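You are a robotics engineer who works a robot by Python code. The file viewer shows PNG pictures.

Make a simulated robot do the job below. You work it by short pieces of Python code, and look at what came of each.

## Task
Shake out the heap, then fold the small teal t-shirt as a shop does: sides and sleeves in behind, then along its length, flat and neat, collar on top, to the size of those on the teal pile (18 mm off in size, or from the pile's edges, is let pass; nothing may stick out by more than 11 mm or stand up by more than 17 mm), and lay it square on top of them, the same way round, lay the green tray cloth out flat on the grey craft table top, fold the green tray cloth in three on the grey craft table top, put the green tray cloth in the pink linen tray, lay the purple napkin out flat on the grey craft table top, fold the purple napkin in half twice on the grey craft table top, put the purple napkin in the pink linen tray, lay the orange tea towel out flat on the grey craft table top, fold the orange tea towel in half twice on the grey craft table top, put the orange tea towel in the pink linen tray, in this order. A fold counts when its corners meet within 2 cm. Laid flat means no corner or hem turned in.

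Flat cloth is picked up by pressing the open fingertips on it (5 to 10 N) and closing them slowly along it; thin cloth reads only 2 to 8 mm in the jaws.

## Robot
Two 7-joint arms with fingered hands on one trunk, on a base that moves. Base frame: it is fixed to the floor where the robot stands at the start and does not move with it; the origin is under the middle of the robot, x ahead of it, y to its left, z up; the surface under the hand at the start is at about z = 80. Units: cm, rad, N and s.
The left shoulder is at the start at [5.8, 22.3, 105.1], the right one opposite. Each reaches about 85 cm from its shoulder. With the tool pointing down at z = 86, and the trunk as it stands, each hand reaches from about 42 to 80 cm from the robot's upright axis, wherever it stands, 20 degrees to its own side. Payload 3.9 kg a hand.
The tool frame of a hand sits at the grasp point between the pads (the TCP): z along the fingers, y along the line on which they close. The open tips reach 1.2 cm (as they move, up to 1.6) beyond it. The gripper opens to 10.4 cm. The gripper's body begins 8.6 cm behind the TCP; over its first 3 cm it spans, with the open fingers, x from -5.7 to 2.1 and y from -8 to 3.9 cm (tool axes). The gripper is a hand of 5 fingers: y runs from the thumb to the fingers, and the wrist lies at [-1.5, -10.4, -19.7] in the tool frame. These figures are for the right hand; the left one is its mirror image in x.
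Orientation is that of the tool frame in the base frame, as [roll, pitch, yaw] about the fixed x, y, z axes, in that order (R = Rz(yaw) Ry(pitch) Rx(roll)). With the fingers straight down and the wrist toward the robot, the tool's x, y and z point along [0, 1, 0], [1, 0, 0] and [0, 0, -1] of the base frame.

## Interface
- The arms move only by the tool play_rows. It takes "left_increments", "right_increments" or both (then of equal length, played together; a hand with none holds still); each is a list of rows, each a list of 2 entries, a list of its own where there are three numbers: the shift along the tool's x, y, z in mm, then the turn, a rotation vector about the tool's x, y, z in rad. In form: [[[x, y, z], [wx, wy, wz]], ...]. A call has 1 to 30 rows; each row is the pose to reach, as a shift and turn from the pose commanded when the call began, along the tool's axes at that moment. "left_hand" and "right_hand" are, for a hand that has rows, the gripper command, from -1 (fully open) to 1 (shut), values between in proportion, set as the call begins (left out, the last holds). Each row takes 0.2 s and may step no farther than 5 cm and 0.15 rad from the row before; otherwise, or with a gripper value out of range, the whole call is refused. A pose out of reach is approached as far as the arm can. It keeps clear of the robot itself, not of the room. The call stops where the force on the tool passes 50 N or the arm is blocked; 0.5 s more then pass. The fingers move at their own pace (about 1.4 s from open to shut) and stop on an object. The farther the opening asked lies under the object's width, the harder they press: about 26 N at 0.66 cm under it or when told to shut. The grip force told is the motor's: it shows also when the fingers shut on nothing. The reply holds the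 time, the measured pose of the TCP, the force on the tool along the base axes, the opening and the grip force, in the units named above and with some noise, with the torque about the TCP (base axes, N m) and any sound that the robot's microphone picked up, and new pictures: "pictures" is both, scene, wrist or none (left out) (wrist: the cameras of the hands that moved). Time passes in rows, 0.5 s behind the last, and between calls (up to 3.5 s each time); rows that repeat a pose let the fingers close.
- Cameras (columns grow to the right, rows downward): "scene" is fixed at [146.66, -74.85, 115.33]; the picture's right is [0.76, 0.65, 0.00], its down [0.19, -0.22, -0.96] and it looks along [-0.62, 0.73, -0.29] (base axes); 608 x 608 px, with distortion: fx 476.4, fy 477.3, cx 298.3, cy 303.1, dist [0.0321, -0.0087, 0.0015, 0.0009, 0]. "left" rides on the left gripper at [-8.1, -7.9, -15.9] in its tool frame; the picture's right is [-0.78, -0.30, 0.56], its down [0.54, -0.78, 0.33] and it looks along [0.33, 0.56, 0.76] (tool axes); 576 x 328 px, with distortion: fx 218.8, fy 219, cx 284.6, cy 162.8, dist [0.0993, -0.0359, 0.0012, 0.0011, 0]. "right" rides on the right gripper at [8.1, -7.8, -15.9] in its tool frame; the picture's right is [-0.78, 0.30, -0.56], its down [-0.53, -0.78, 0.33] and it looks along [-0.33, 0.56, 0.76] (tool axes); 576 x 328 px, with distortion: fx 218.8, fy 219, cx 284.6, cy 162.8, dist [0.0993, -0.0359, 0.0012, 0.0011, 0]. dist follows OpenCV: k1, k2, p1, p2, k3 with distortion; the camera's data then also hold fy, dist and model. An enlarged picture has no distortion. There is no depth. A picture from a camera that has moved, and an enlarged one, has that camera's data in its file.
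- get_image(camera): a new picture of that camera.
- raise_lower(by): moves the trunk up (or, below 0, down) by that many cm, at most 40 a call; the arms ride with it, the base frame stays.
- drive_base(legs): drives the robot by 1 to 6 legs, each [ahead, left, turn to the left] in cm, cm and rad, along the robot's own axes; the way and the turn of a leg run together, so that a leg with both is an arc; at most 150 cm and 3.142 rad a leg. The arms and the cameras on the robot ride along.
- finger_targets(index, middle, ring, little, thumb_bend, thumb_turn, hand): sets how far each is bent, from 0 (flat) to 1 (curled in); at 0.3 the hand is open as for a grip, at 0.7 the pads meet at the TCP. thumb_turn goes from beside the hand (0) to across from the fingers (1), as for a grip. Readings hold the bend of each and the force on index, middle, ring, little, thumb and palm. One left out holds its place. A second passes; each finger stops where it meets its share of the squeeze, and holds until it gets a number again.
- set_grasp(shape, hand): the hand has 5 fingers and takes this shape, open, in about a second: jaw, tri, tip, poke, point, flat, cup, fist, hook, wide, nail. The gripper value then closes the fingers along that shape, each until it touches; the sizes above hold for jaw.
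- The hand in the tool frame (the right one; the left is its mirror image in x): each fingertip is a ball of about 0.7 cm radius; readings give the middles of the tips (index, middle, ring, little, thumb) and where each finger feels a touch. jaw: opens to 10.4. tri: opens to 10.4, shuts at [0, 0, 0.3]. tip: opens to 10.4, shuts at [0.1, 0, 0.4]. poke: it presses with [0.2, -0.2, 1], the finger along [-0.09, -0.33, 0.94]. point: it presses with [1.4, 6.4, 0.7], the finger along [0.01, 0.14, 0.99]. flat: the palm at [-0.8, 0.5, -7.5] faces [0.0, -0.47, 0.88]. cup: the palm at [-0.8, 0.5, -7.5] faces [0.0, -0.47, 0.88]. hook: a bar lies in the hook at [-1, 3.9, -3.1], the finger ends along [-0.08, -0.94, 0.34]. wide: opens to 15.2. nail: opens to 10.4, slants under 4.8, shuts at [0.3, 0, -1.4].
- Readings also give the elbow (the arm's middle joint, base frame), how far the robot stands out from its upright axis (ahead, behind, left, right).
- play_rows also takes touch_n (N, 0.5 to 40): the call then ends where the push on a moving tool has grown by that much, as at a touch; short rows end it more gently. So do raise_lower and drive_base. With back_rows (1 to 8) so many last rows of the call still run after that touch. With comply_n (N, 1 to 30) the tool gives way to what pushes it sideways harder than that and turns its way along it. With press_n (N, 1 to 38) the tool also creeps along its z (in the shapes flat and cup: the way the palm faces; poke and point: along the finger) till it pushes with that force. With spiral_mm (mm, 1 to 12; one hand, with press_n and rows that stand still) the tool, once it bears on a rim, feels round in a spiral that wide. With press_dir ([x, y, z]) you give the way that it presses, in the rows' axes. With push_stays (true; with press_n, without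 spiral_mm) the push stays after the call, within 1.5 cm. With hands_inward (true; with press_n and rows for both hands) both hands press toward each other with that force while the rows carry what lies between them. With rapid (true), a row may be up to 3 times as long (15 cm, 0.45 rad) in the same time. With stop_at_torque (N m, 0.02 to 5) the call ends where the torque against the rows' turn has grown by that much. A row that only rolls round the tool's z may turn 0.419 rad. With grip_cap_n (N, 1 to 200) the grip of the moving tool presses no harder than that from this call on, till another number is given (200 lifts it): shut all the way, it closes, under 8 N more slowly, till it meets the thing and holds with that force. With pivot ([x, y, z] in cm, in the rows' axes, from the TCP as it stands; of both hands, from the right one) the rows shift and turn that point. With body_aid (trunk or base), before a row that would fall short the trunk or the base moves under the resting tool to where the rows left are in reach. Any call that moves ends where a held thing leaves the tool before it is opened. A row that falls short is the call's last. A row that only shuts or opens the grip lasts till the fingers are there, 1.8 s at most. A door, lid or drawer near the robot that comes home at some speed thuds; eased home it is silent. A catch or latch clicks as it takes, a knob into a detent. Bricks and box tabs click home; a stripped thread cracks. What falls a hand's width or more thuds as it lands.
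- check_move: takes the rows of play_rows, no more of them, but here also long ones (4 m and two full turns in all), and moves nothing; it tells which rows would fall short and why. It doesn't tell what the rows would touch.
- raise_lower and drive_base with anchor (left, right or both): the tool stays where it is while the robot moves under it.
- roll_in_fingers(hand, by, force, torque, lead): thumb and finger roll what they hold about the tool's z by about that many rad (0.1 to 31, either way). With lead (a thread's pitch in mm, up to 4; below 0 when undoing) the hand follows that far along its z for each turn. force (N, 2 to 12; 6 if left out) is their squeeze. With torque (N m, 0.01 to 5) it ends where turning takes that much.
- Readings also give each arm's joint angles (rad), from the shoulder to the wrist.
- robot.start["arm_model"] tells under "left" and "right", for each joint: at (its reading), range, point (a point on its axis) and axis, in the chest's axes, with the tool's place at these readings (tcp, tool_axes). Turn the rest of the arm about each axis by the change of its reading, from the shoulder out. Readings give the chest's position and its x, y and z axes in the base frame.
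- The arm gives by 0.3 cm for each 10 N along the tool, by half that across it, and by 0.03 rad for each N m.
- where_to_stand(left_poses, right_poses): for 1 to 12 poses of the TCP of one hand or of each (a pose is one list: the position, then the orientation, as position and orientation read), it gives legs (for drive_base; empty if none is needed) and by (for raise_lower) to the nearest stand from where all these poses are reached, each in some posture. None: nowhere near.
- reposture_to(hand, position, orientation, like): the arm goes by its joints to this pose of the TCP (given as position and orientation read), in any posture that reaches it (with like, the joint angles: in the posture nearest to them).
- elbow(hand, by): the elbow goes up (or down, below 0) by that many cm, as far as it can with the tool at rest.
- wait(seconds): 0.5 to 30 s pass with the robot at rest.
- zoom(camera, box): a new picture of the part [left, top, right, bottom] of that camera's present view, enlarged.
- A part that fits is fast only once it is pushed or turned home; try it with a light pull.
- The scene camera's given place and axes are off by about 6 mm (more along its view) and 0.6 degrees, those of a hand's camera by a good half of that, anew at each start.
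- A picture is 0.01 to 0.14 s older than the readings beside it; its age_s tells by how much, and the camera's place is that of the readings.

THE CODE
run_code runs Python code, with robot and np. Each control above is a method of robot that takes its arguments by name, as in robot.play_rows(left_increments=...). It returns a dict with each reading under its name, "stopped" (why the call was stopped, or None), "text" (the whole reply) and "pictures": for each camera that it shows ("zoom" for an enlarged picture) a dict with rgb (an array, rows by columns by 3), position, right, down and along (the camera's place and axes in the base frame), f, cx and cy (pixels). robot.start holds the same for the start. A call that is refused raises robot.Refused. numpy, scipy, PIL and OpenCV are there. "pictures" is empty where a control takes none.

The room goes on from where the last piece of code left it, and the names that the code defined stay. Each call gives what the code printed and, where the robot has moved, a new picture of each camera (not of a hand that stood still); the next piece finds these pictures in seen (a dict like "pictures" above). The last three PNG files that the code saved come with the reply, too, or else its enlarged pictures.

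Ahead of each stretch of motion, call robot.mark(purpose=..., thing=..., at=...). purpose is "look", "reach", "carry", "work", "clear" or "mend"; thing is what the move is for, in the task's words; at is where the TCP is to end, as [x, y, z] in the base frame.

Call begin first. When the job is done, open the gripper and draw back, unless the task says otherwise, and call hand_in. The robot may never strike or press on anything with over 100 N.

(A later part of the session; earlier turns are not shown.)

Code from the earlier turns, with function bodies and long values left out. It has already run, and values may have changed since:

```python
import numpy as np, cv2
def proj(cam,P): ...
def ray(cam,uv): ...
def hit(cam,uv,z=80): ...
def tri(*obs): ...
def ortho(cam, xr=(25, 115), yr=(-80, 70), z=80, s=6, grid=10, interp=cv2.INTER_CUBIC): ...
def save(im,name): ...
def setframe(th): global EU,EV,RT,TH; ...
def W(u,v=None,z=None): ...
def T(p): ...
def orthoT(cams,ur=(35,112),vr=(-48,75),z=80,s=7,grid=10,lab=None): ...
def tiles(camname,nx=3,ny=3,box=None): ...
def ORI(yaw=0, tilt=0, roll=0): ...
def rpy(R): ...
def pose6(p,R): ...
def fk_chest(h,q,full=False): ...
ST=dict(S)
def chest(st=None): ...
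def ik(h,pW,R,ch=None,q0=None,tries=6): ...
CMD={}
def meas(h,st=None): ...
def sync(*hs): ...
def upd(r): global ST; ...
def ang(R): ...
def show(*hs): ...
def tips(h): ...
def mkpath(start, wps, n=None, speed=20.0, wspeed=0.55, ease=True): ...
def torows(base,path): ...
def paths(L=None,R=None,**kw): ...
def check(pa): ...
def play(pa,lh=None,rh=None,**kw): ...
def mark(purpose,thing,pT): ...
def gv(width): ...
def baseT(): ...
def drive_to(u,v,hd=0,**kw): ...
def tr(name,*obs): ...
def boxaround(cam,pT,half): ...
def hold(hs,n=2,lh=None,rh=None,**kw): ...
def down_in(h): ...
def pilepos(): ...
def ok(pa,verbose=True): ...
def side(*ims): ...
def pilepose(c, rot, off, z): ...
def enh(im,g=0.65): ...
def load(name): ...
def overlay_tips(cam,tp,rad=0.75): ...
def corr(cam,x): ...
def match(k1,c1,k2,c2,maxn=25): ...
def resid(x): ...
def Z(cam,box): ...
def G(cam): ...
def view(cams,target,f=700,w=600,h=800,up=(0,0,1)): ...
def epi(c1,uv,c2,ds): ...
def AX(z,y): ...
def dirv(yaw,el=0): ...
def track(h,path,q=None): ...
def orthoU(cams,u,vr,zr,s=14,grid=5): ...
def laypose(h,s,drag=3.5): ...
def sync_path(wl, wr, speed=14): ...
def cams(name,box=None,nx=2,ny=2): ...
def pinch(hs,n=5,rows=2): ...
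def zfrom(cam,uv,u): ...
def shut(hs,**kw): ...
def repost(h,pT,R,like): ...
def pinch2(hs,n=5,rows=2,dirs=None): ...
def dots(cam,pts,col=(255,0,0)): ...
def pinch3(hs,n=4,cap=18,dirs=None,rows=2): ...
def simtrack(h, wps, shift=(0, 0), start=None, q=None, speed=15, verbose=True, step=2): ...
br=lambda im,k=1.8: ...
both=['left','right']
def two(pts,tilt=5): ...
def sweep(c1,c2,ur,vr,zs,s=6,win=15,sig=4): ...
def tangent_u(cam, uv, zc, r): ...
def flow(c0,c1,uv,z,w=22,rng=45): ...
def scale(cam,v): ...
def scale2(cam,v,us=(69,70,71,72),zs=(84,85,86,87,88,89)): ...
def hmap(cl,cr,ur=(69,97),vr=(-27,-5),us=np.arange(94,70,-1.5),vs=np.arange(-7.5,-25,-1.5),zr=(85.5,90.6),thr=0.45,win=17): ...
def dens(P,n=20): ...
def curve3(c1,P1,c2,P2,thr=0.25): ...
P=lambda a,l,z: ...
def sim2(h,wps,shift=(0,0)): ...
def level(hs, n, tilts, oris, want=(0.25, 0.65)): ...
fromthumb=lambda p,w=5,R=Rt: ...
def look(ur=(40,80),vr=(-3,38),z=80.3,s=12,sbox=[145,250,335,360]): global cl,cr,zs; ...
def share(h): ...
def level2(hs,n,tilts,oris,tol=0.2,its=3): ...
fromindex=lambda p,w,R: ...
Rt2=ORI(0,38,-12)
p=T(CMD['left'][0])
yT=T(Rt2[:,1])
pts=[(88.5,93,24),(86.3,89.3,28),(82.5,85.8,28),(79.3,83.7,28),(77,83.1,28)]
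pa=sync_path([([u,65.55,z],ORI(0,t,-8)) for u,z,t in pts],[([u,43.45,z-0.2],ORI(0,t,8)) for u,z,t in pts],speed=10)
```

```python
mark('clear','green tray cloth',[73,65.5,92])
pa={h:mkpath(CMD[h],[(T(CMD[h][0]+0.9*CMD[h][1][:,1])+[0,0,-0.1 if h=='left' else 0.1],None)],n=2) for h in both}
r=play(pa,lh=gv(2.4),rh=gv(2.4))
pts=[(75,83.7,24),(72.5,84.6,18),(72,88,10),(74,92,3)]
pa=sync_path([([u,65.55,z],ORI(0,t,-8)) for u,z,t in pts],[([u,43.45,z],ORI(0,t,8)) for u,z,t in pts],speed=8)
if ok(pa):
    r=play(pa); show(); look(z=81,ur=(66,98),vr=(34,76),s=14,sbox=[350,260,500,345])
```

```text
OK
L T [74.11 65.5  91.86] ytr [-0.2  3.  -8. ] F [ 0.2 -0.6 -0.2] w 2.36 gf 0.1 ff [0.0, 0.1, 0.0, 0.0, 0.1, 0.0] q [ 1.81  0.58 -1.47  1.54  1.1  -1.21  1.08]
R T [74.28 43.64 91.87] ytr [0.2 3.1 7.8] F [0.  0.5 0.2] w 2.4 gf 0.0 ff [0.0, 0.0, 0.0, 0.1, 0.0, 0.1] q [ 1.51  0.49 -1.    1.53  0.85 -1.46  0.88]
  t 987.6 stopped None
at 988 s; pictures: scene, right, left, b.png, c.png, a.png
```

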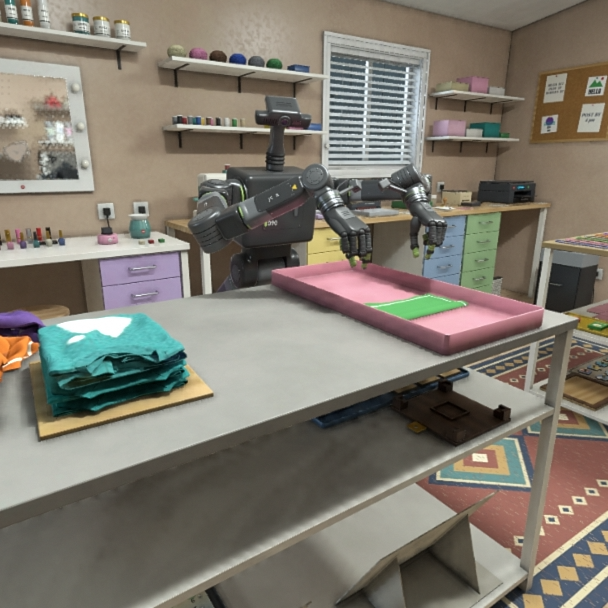

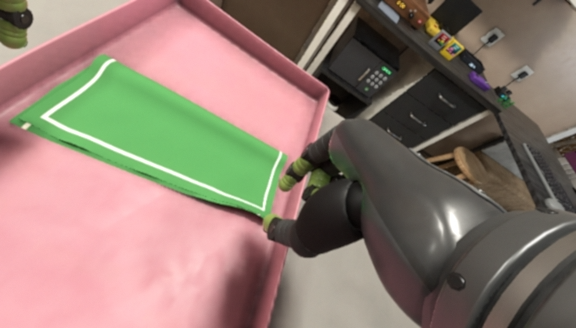

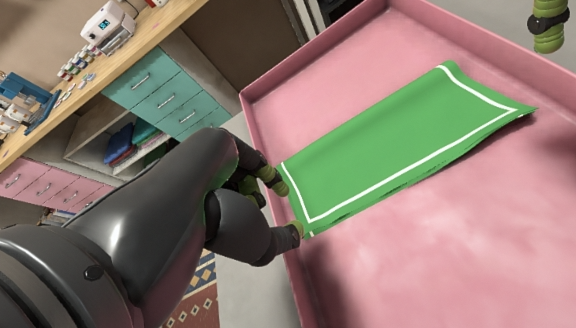

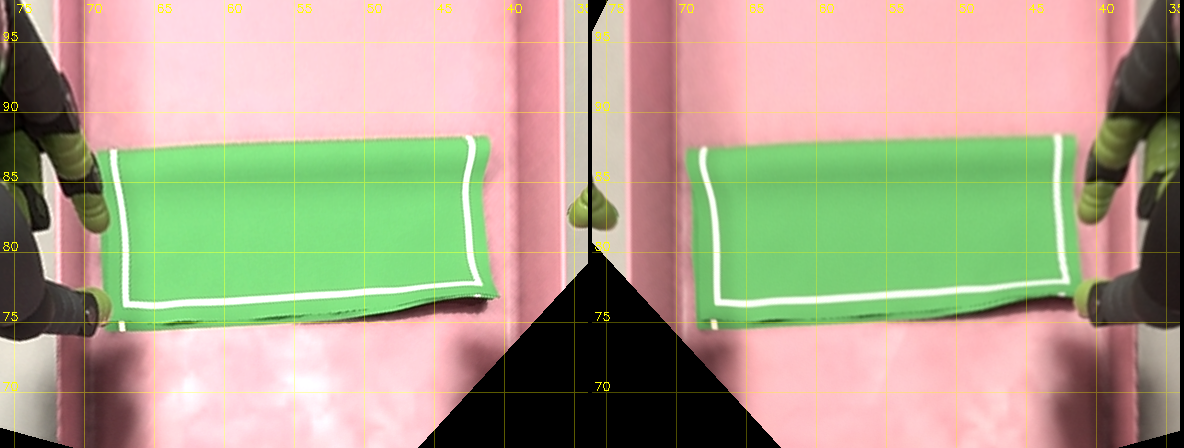

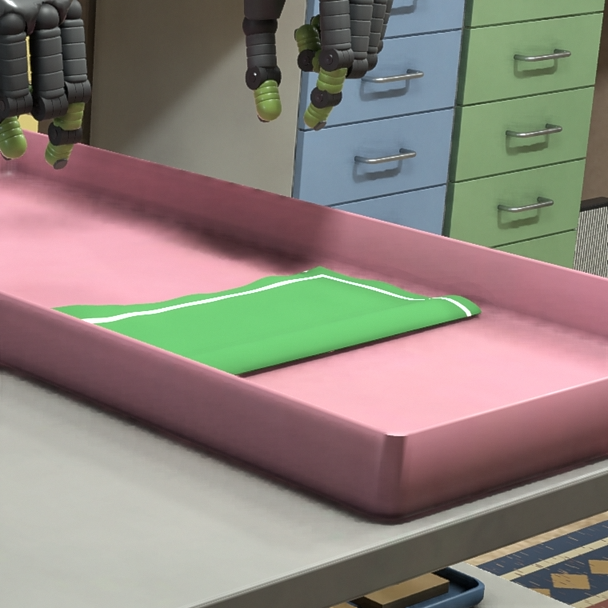

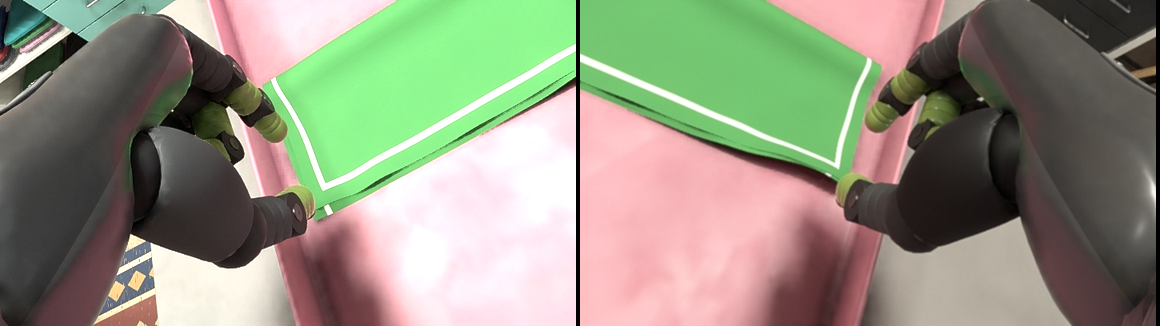

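```python
mark('reach','purple napkin',[53,-27,98])
pa=paths(L=[([57,72,99],ORI(0,0,-5))],R=[([55,40,99],ORI(0,0,5))],speed=20)
if ok(pa):
    r=play(pa,lh=gv(5),rh=gv(5)); drive_to(7,-12,0); show()
    cl=[G('left')]+tiles('left',2,1,[300,0,576,328]); cr=[G('right')]+tiles('right',2,2,[60,60,460,328])
    save(side(br(orthoT(cl,(36,70),(-46,-10),81.5,s=16,grid=5),1.5),br(orthoT(cr,(36,70),(-46,-10),81.5,s=16,grid=5),1.3)),'b.png'); save(Z('scene',[0,280,100,380])['rgb'],'c.png')
```

```text
OK
base [  7.51 -14.97   0.92] None
L T [54.85  2.26 98.65] ytr [ 0.8  0.1 -5.2] F [-0.6 -0.4  0.3] w 4.78 gf 0.0 ff [0.0, 0.0, 0.0, 0.1, 0.1, 0.0] q [ 1.99  0.92 -1.35  2.14  1.33 -1.54  1.24]
R T [ 53.32 -29.66  98.88] ytr [0.6 0.1 4.9] F [-0.1 -0.7 -0.1] w 4.85 gf 0.1 ff [0.0, 0.1, 0.0, 0.1, 0.1, 0.0] q [ 1.72  0.81 -1.    2.19  1.24 -1.8   1.26]
  t 993.9 stopped None
at 994 s; pictures: scene, right, left, b.png, c.png
```

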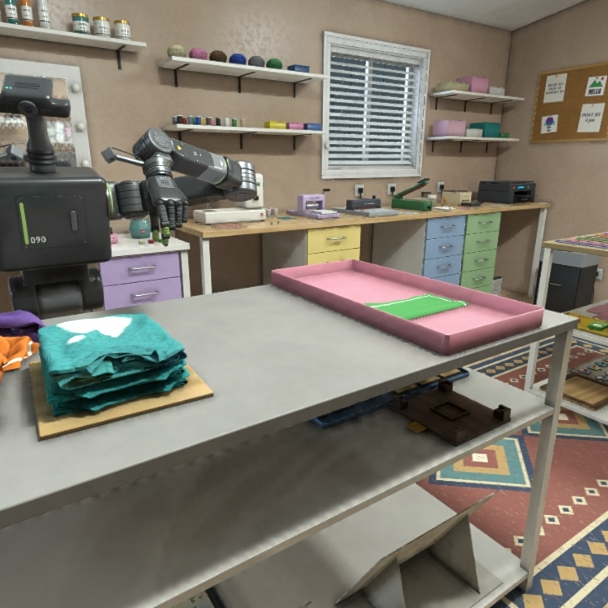

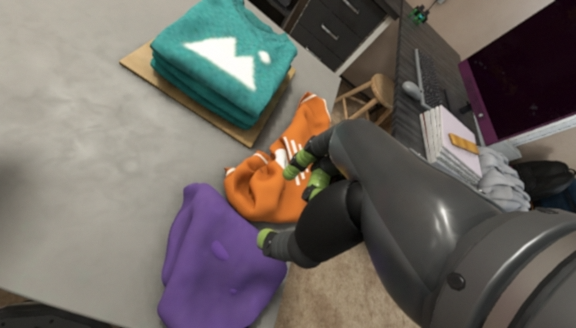

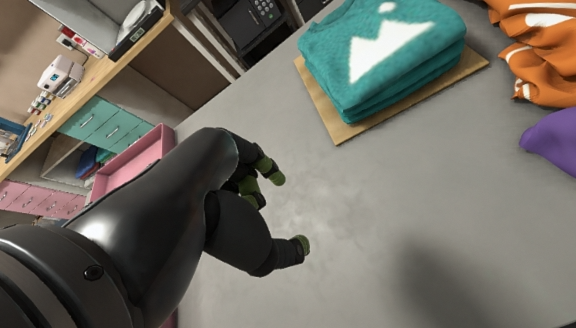

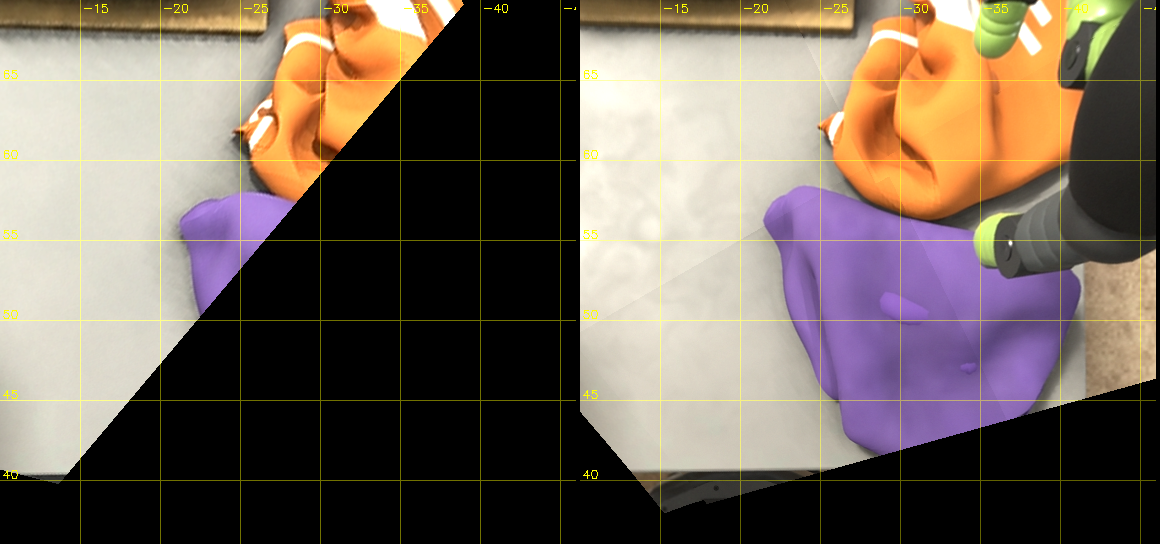

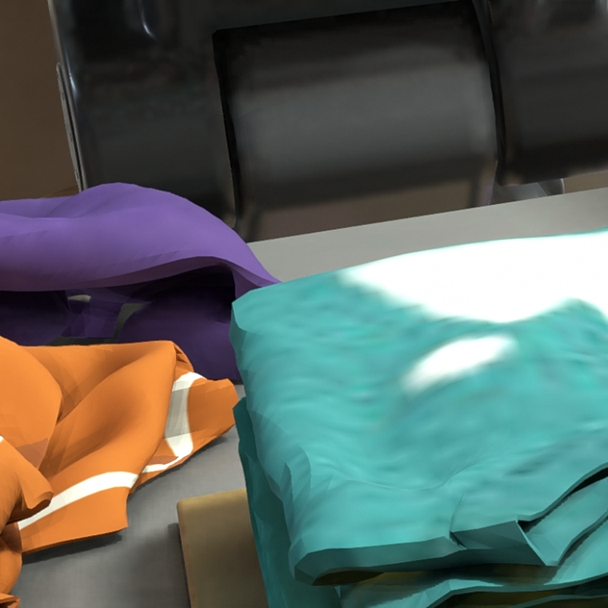

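```python
zr=Z('right',[140,170,300,328]); zl=Z('left',[490,80,576,190]); zs=Z('scene',[0,300,55,355])
save(br(zr['rgb'],1.4),'a.png'); save(br(zl['rgb'],2.2),'b.png'); save(br(zs['rgb'],2.0),'c.png')
```

```text
at 994 s; pictures: a.png, b.png, c.png
```

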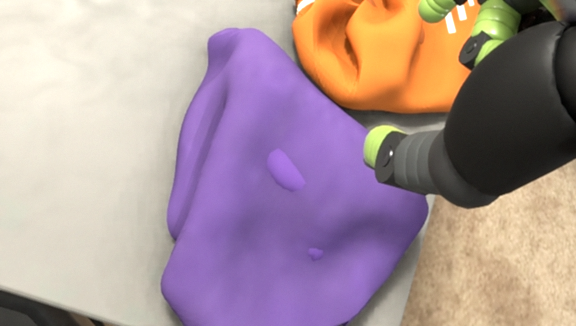

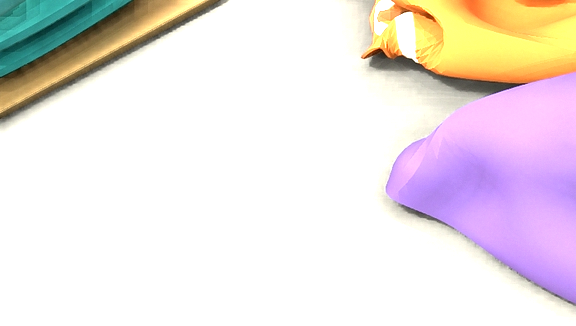

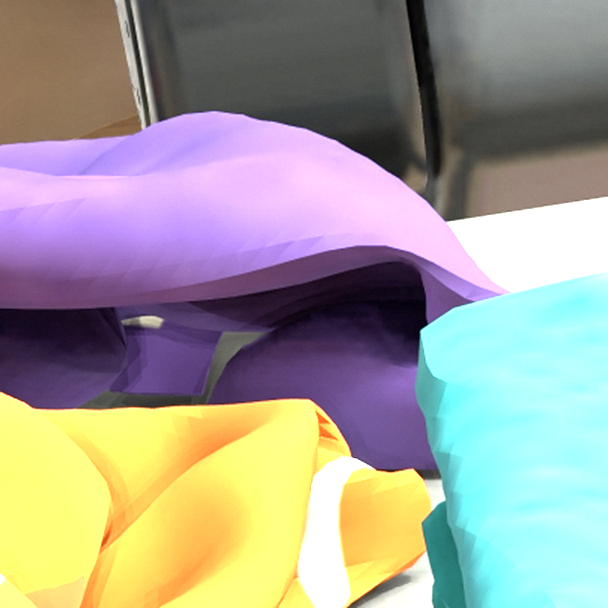

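```python
curve3(zs,[(5,270),(130,270),(250,255),(370,240),(420,255),(480,290)],zr,[(208,45),(222,30),(250,28),(275,45),(300,72),(330,100),(365,127),(400,150),(428,205)],thr=0.6)
print('under edge'); 
for uv in [(5,308),(130,306),(250,290),(370,262),(420,270)]: print(np.round(zfrom(zs,uv,56.0),1))
print(np.round(zfrom(zs,(215,112),52),1),np.round(zfrom(zs,(215,112),46),1))
hmap(cl,cr,ur=(46,62),vr=(-32,-18),us=np.arange(59,48,-1.),vs=np.arange(-21,-29,-1.),zr=(80,87),thr=0.4,win=13)
```

```text
(5, 270) [[55.3, -30.4, 84.4]]
(130, 270) [[55.9, -28.6, 84.3]]
(250, 255) [[56.4, -26.7, 84.4]]
(370, 240) [[56.9, -24.8, 84.5]]
(420, 255) [[57.1, -24.1, 84.1]]
(480, 290) [[57.4, -23.3, 83.4]]
under edge
[ 56.  -30.5  84. ]
[ 56.  -28.7  83.7]
[ 56.  -26.8  83.6]
[ 56.  -24.9  83.8]
[ 56.  -24.1  83.5]
[ 52.  -26.8  85.9] [ 46.  -26.6  84.3]
      -21.0 -22.0 -23.0 -24.0 -25.0 -26.0 -27.0 -28.0
 59.0  80.0  83.6  82.6  81.1  81.1  80.8  81.0  81.5
 58.0  81.3  81.5  81.9  86.9   -    80.0  81.0  81.6
 57.0  80.6  80.4   -    86.9   -    80.1  80.0   -  
 56.0  80.0  80.0  80.0  83.5  83.0  81.3  80.0  80.0
 55.0  80.0  80.0  83.4  83.5  82.9  80.6  80.4  80.0
 54.0  80.0  80.0  80.0   -     -     -     -    80.4
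 53.0  80.1  80.1  80.2   -     -     -     -     -  
 52.0  80.3  80.3  80.2   -     -     -     -     -  
 51.0  80.3  80.2  80.2   -     -     -     -     -  
 50.0  80.2   -     -     -     -     -     -     -  
 49.0  80.0   -     -     -     -     -     -     -  
median 80.29999999999998
at 994 s; pictures: none, as the robot has not moved
```

```python
Rg=ORI(-12,-12,8)
tg=np.array([55.6,-24.6,83.4])
pa=paths(R=[(tg+[0.3,-0.5,6],Rg),(tg,Rg)],speed=14)
if ok(pa):
    mark('reach','purple napkin',tg); r=play(pa); show('right')
    save(br(Z('right',[200,130,360,290])['rgb'],1.4),'a.png')
    r=hold(['right'],1,rh=1,grip_cap_n=15)
    for i in range(3):
        if ST['right_gripper_force']>9: break
        hold(['right'],1)
    show('right')
    mark('carry','purple napkin',[53,-20,95])
    r=play(paths(R=[(tg+[-1,0.5,4],Rg),([52.5,-22,95],ORI(-8,-5,15))],speed=12)); show('right')
    save(br(Z('scene',[0,220,150,370])['rgb'],1.3),'c.png'); save(br(G('left')['rgb'],1.5),'b.png')
```

```text
OK
R T [ 55.51 -24.68  83.46] ytr [-12.2 -12.    7.8] F [ 0.4 -1.3 -1.1] w 4.85 gf 0.1 ff [0.0, 0.0, 0.0, 0.0, 0.1, 0.0] q [ 1.44  0.67 -1.21  2.06  1.   -1.69  1.53]
  t 996.7 stopped None
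R T [ 55.47 -24.71  83.32] ytr [-12.3 -12.1   7.9] F [-0.1  0.1  0.1] w 0.0 gf 14.8 ff [0.1, 0.0, 0.1, 0.1, 0.0, 0.0] q [ 1.44  0.67 -1.21  2.06  1.   -1.69  1.53]
  t 999.0 stopped None
R T [ 52.44 -21.97  95.04] ytr [-7.8 -5.3 14.9] F [ 1.   0.6 -0.1] w 0.0 gf 15.1 ff [0.1, 0.1, 0.0, 0.0, 0.0, 0.0] q [ 1.68  0.66 -1.1   2.21  1.19 -1.75  1.65]
  t 1001.0 stopped None
at 1002 s; pictures: scene, right, a.png, c.png, b.png
```

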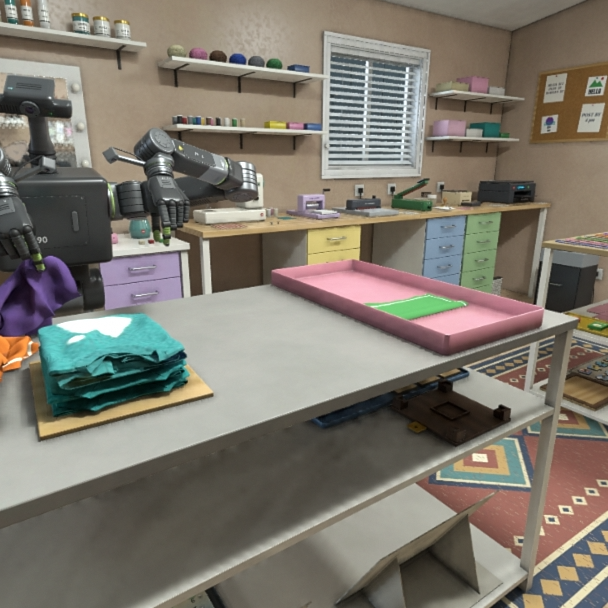

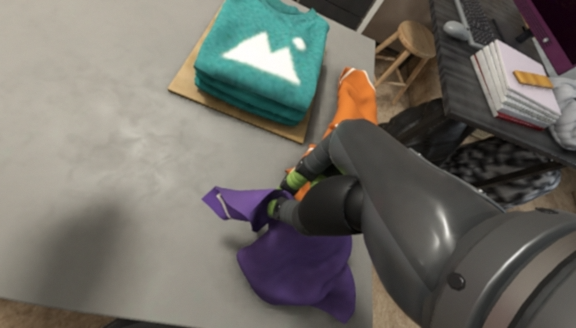

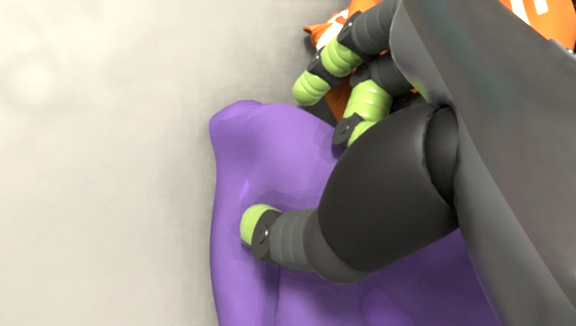

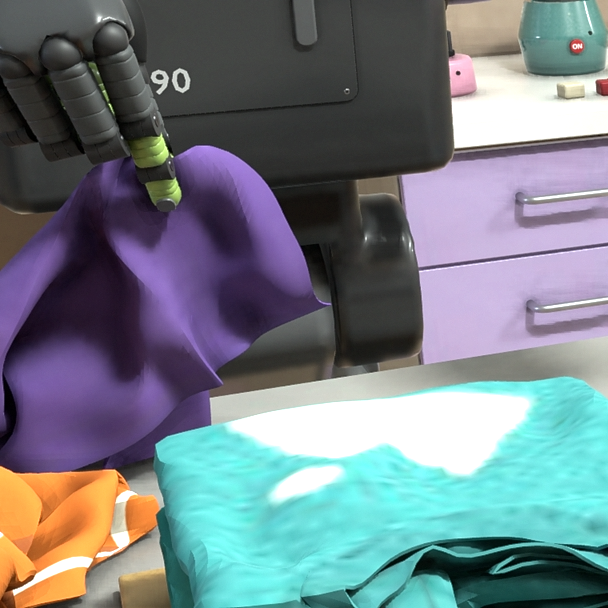

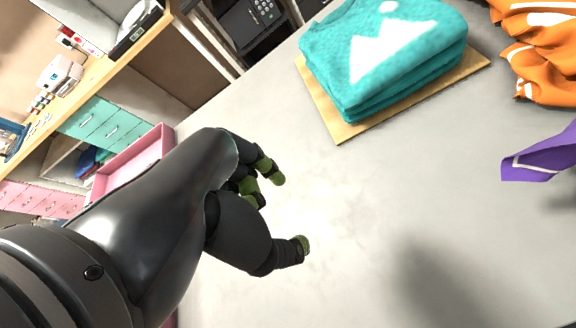

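```python
zr=Z('right',[190,160,300,250]); zl=Z('left',[486,100,576,200]); zs=Z('scene',[20,245,100,325])
save(side(br(zr['rgb'],1.6),br(zl['rgb'],1.6)),'a.png'); save(br(zs['rgb'],1.6),'c.png')
```

```text
at 1002 s; pictures: a.png, c.png
```

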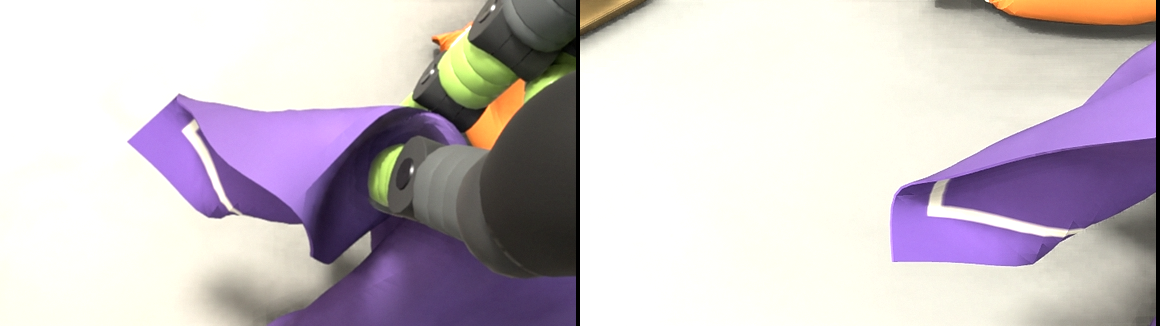

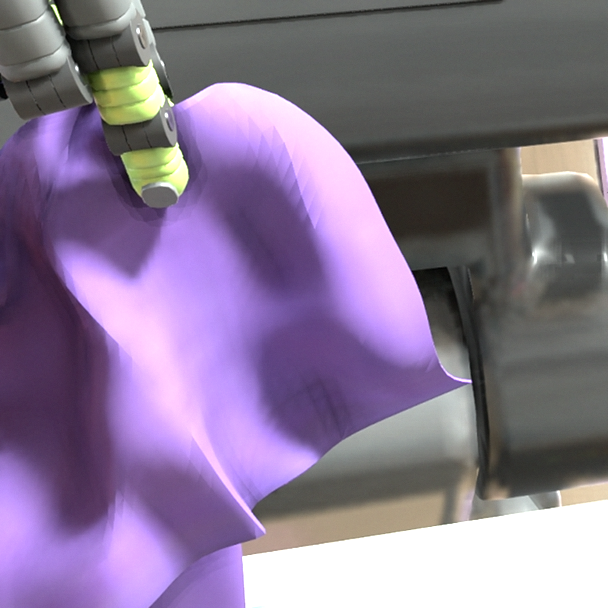

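```python
tip=tr('tip',(zr,(128,142)),(zl,(313,261)))
sc_=tr('stripe corner',(zr,(184,130)),(zl,(350,213)))
fp=tr('fold pt',(zr,(178,95)),(zl,(316,192)))
e1=tr('edge kink',(zr,(212,217)),(zl,(452,263)))
e2=tr('stripe end',(zr,(240,214)),(zl,(492,234)))
for p in (tip,fp,e1): print(np.round(proj(zs,W(p))))
n=np.cross(fp-tip,e1-tip); print(n/np.linalg.norm(n))
```

```text
tip [ 52.5  -14.94  87.41] [0.11 0.11]
stripe corner [ 53.23 -16.38  87.76] [0.12 0.12]
fold pt [ 54.01 -15.89  88.43] [0.14 0.14]
edge kink [ 51.26 -18.05  85.92] [0.13 0.13]
stripe end [ 51.41 -18.82  86.86] [0.13 0.13]
[468. 382.]
[436. 364.]
[348. 438.]
[ 0.61  0.13 -0.78]
at 1002 s; pictures: none, as the robot has not moved
```

```python
RLg=ORI(8,-28,-55); tg=np.array([53.1,-16.7,87.7]); ap=np.array([0.2,-0.96,-0.15])
pa=paths(L=[([52.5,-5,93],ORI(5,-18,-40)),(tg-5*ap,RLg),(tg,RLg)],speed=12)
if ok(pa):
    mark('reach','purple napkin',tg); r=play(pa,lh=gv(3.6)); show(); print(tips('left')[[0,4]])
    save(side(br(Z('left',[220,140,360,280])['rgb'],1.6),br(Z('right',[160,130,300,270])['rgb'],1.5)),'a.png')
```

```text
OK
L T [ 52.98 -16.6   87.93] ytr [  7.9 -27.9 -55. ] F [ 0.5 -0.5 -0.4] w 3.61 gf 0.0 ff [0.0, 0.1, 0.1, 0.0, 0.0, 0.0] q [ 1.49  0.74 -1.36  2.14  1.09 -0.95  2.14]
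R T [ 52.46 -22.05  95.  ] ytr [-7.8 -5.3 15. ] F [ 0.4 -0.7 -0.4] w 0.0 gf 15.3 ff [0.0, 0.0, 0.0, 0.0, 0.0, 0.0] q [ 1.68  0.66 -1.11  2.2   1.19 -1.75  1.65]
  t 1005.8 stopped None
[[ 55.14 -16.67  86.49]
 [ 50.69 -17.12  88.86]]
at 1006 s; pictures: scene, left, a.png
```

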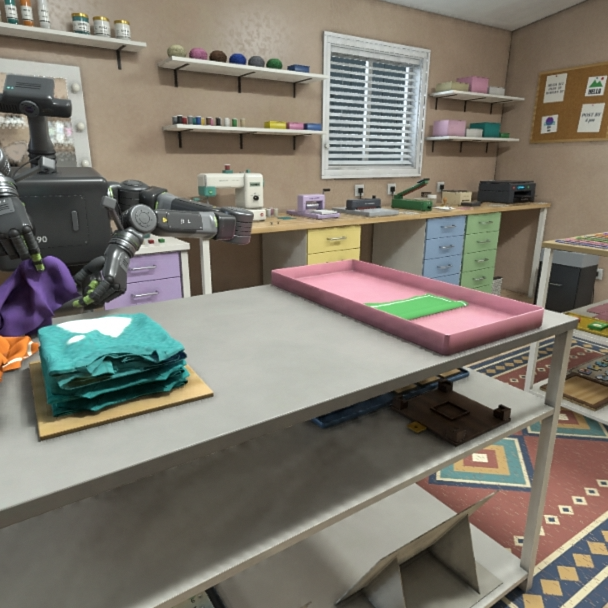

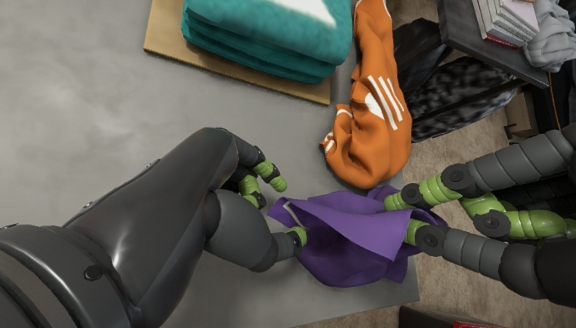

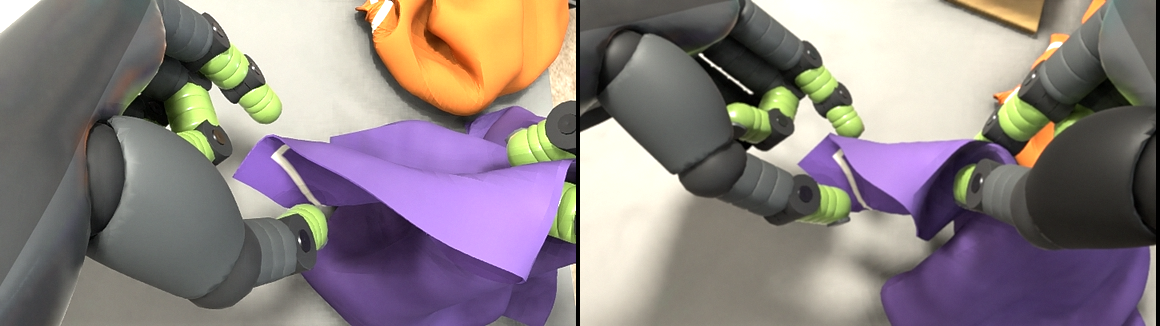

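```python
r=hold(['left'],1,lh=1,grip_cap_n=15)
for i in range(3):
    if ST['left_gripper_force']>9: break
    hold(['left'],1)
show('left')
save(side(br(Z('left',[220,140,360,280])['rgb'],1.6),br(Z('right',[160,130,300,270])['rgb'],1.5)),'a.png')
mark('carry','purple napkin',[58,-8,124])
hold(['right'],1,rh=gv(4))
pa=sync_path([([53,-15.5,88.5],RLg),([54,-11,100],ORI(4,-15,-55)),([58,-8,124],ORI(0,5,-60))],[([52.5,-24,99],ORI(-5,-3,18)),([53,-31,103],ORI(0,0,35)),([54,-36,106],ORI(0,0,55))],speed=18)
if ok(pa):
    r=play(pa); show(); save(br(Z('scene',[0,90,250,340])['rgb'],1.3),'c.png')
```

```text
L T [ 52.94 -16.62  87.92] ytr [  7.9 -27.9 -55. ] F [0.5 0.3 0.4] w 0.0 gf 10.7 ff [0.0, 0.0, 0.0, 0.1, 0.0, 0.0] q [ 1.49  0.74 -1.36  2.15  1.08 -0.95  2.14]
  t 1007.9 stopped None
OK
  off left [-0.11 -0.22  0.49] 0.005
L T [ 57.89  -8.22 124.49] ytr [  0.2   4.8 -60.2] F [-0.2  0.4 -0.6] w 0.0 gf 15.0 ff [0.0, 0.0, 0.0, 0.0, 0.0, 0.0] q [ 2.01  0.79 -0.99  1.76  1.62 -1.09  1.47]
R T [ 53.91 -35.98 106.03] ytr [-0.1  0.2 54.8] F [-0.7 -0.4 -0.9] w 4.15 gf 0.0 ff [0.0, 0.0, 0.0, 0.0, 0.1, 0.0] q [ 1.24  1.37 -0.59  2.08  1.86 -0.95  1.03]
  t 1013.5 stopped None
at 1014 s; pictures: scene, right, left, a.png, c.png
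```

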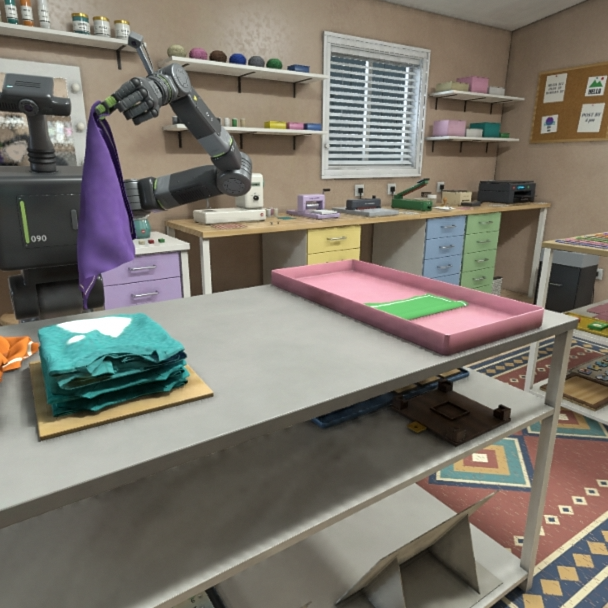

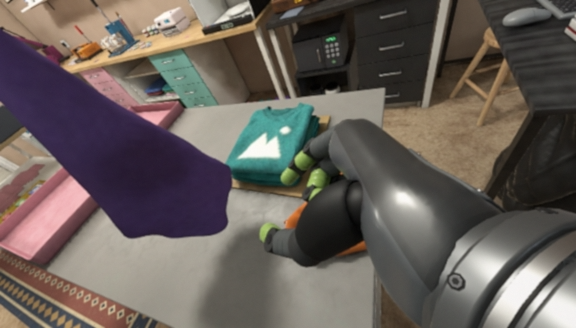

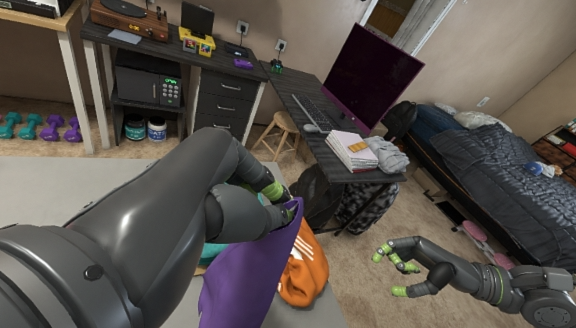

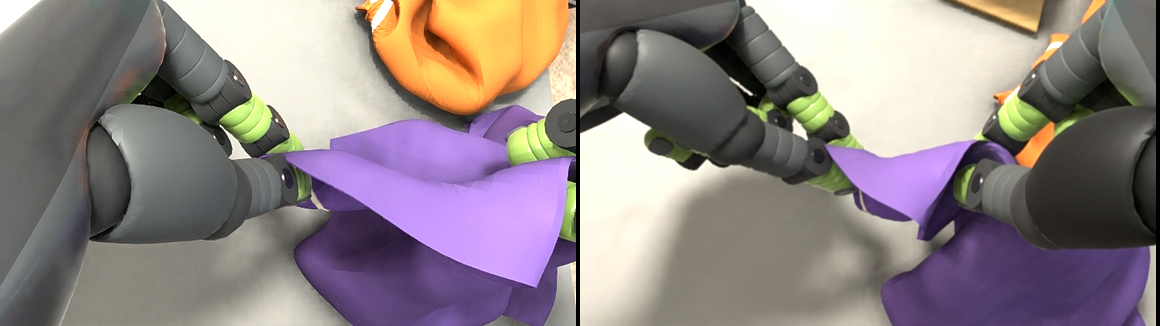

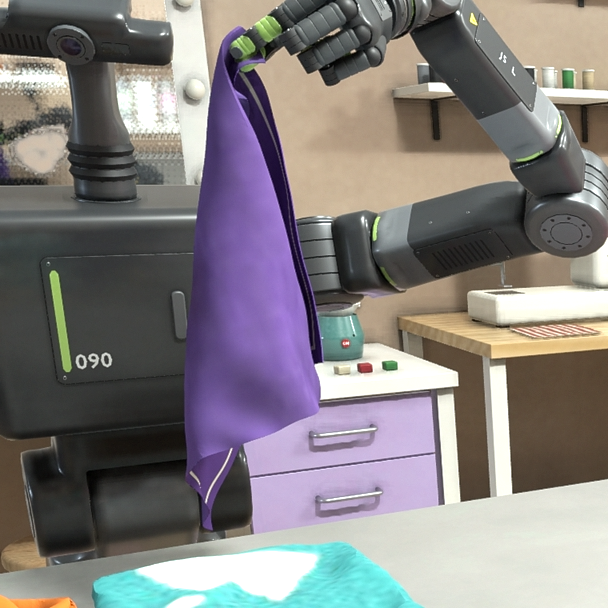

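```python
mark('carry','purple napkin',[58,22,124])
drive_to(7,14.5,0); show()
for o in [(0,50,-15),(15,50,-20),(30,40,-35),(45,25,-50),(60,10,-60),(20,60,-20)]:
    print(o,*sim2('left',[([70,22,124],ORI(*o))]))
for o in [(-68,0,62),(-50,10,55),(-40,20,50),(-30,30,40),(-20,45,30)]:
    print('R',o,*sim2('right',[([56,5,103],ORI(*o)),([66,18,99],ORI(*o))]))
```

```text
base [ 6.82 13.47  0.34] None
L T [ 57.34  20.03 124.34] ytr [ -0.2   5.  -59.7] F [ 0.2 -0.3 -0.7] w 0.0 gf 15.0 ff [0.1, 0.1, 0.0, 0.0, 0.0, 0.0] q [ 2.02  0.79 -0.99  1.76  1.62 -1.1   1.46]
R T [ 53.26  -7.81 106.  ] ytr [-0.4 -0.2 55.1] F [ 0.1 -0.7 -0.3] w 4.15 gf 0.0 ff [0.1, 0.0, 0.0, 0.0, 0.0, 0.0] q [ 1.24  1.37 -0.59  2.07  1.86 -0.96  1.04]
  t 1016.5 stopped None
(0, 50, -15) 0.0 [ 2.03  0.63 -1.32  1.74  0.69 -1.11  1.26] [ 2.13  0.78 -1.01  1.75  1.58 -1.08  1.44] [ 2.13  0.63 -1.32  1.74  0.69 -1.08  1.26] [ 38.  54. 115.]
(15, 50, -20) 0.0 [ 2.03  0.55 -1.41  1.74  0.58 -1.3   1.45] [ 2.2   0.78 -1.01  1.77  1.58 -1.11  1.47] [ 2.2   0.55 -1.41  1.74  0.58 -1.3   1.47] [ 39.  52. 118.]
(30, 40, -35) 0.0 [ 2.03  0.52 -1.4   1.69  0.67 -1.38  1.47] [ 2.22  0.78 -1.02  1.76  1.57 -1.11  1.67] [ 2.22  0.52 -1.4   1.69  0.67 -1.38  1.67] [ 39.  51. 118.]
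(45, 25, -50) 0.0 [ 2.03  0.49 -1.38  1.65  0.74 -1.49  1.5 ] [ 2.22  0.78 -1.02  1.78  1.56 -1.11  1.98] [ 2.22  0.49 -1.38  1.65  0.74 -1.49  1.98] [ 39.  50. 119.]
(60, 10, -60) 0.0 [ 2.03  0.41 -1.38  1.6   0.77 -1.65  1.53] [ 2.23  0.79 -1.01  1.81  1.56 -1.1   2.33] [ 2.23  0.41 -1.38  1.6   0.77 -1.65  2.33] [ 40.  47. 119.]
(20, 60, -20) 0.0 [ 2.03  0.53 -1.49  1.76  0.34 -1.39  1.46] [ 2.19  0.78 -1.01  1.84  1.57 -1.1   1.57] [ 2.18  0.53 -1.49  1.81  0.34 -1.39  1.57] [ 39.  51. 117.]
R (-68, 0, 62) 2.5 [ 1.24  0.09 -1.55  1.73  0.46 -1.99  1.14] [ 1.95  1.4  -0.6   2.49  1.78 -0.9   2.98] [ 1.79  0.09 -1.55  1.73  0.46 -1.95  2.97] [ 46.  -9. 106.]
R (-50, 10, 55) 0.0 [ 1.25  0.22 -1.43  1.86  0.31 -1.99  1.16] [ 1.71  1.37 -0.61  2.49  1.76 -0.92  2.54] [ 1.68  0.22 -1.43  1.86  0.31 -1.78  2.53] [ 45. -14. 103.]
R (-40, 20, 50) 0.0 [ 1.25  0.25 -1.28  1.91  0.12 -1.91  1.15] [ 1.52  1.37 -0.61  2.49  1.74 -0.93  2.15] [ 1.52  0.25 -1.28  1.91  0.12 -1.7   2.15] [ 45. -15.  98.]
R (-30, 30, 40) 0.0 [ 1.25  0.26 -1.29  1.92  0.09 -1.84  1.13] [ 1.52  1.36 -0.61  2.49  1.75 -0.94  1.91] [ 1.52  0.26 -1.29  1.92  0.09 -1.65  1.91] [ 44. -15.  98.]
R (-20, 45, 30) 0.99 [ 1.25  0.12 -2.25  1.95  0.37 -1.56  1.09] [ 2.57  1.37 -0.6   2.49  1.77 -0.92  2.59] [ 2.28  0.12 -2.17  1.95  0.39 -1.45  2.56] [ 42. -11. 120.]
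at 1017 s; pictures: scene, right, left
```

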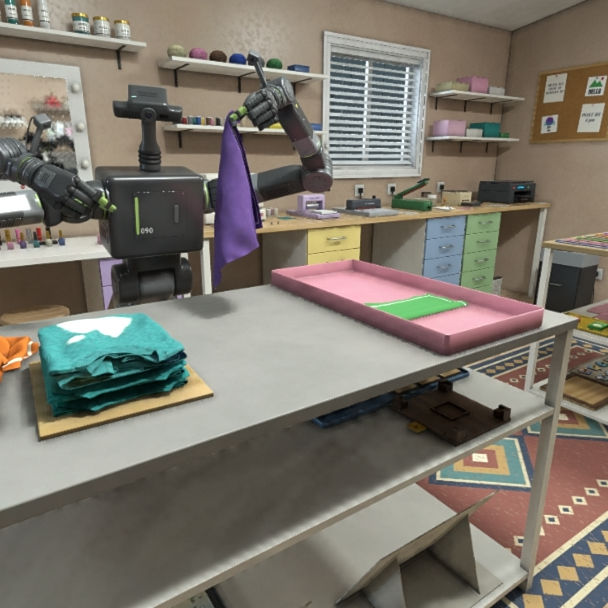

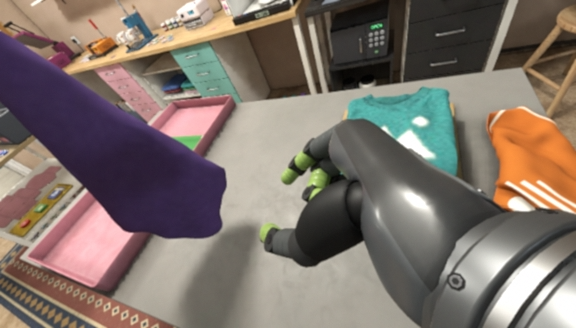

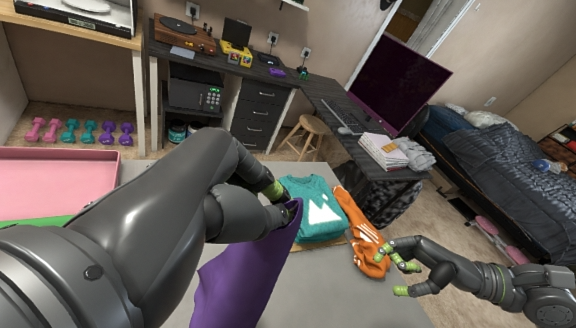

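```python
RL3=ORI(48,40,-25); RR3=ORI(-42,15,50)
pa=paths(L=[([72,21,124],RL3)],R=[([58,10,102],RR3)],speed=10,wspeed=0.45)
if ok(pa):
    mark('reach','purple napkin',[58,10,102]); r=play(pa); robot.wait(seconds=1.5); show()
    zs=Z('scene',[200,80,400,320]); cr=[G('right')]+tiles('right',1,1,[120,80,340,300]); cl=[G('left')]
    vr=view(cr,[72,21,100],f=620,w=600,h=760); save(br(vr['rgb'],1.8),'a.png'); save(br(zs['rgb'],1.3),'c.png')
```

```text
OK
L T [ 72.14  20.87 124.02] ytr [ 48.1  40.  -25.3] F [-0.8 -0.2  0. ] w 0.0 gf 14.6 ff [0.0, 0.1, 0.0, 0.0, 0.0, 0.0] q [ 2.37  0.18 -1.62  1.33  0.73 -1.71  1.73]
R T [ 58.04   9.92 102.07] ytr [-42.   15.2  50.1] F [-0.2  0.1  0.2] w 4.15 gf 0.0 ff [0.0, 0.0, 0.0, 0.0, 0.0, 0.0] q [ 1.58  0.45 -1.18  2.31  0.35 -1.96  2.24]
  t 1024.3 stopped None
at 1026 s; pictures: scene, right, left, a.png, c.png
```

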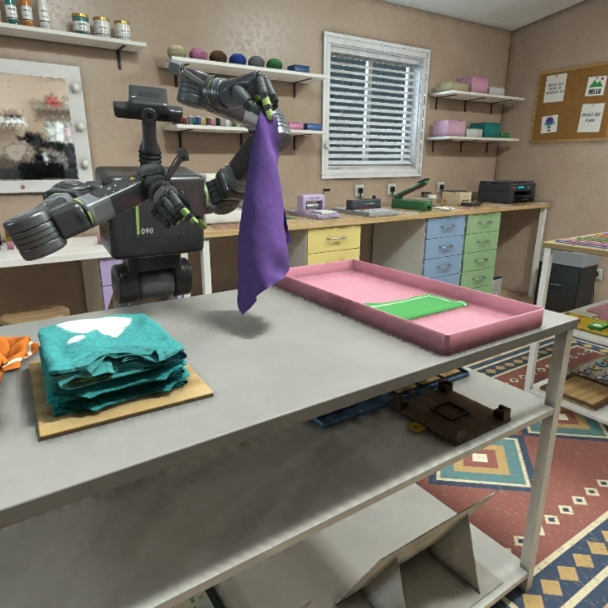

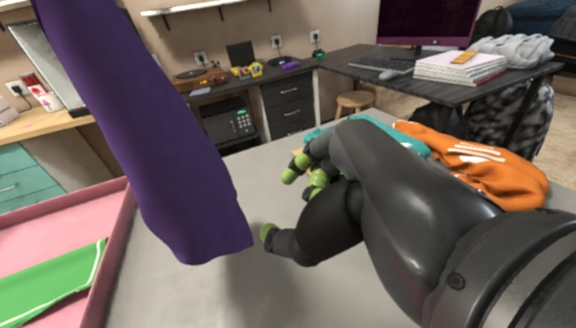

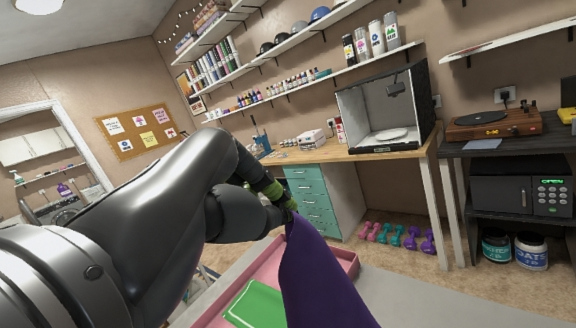

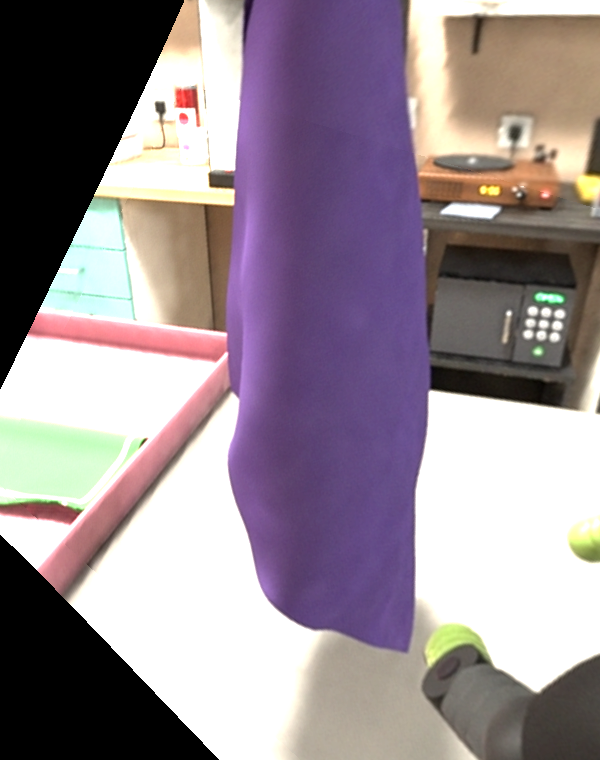

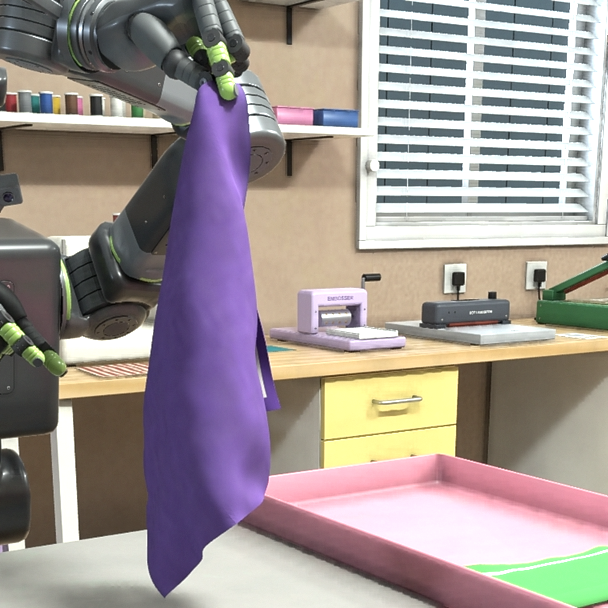

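```python
z1=Z('left',[245,165,335,255]); save(br(z1['rgb'],2.0),'a.png')
z2=Z('scene',[240,90,300,150]); save(br(z2['rgb'],1.5),'b.png')
z3=Z('scene',[235,200,315,320]); save(br(z3['rgb'],1.5),'c.png')
print(tips('left')[[0,4]])
```

```text
[[ 72.49  20.79 124.  ]
 [ 71.96  21.23 123.46]]
at 1028 s; pictures: a.png, b.png, c.png
```

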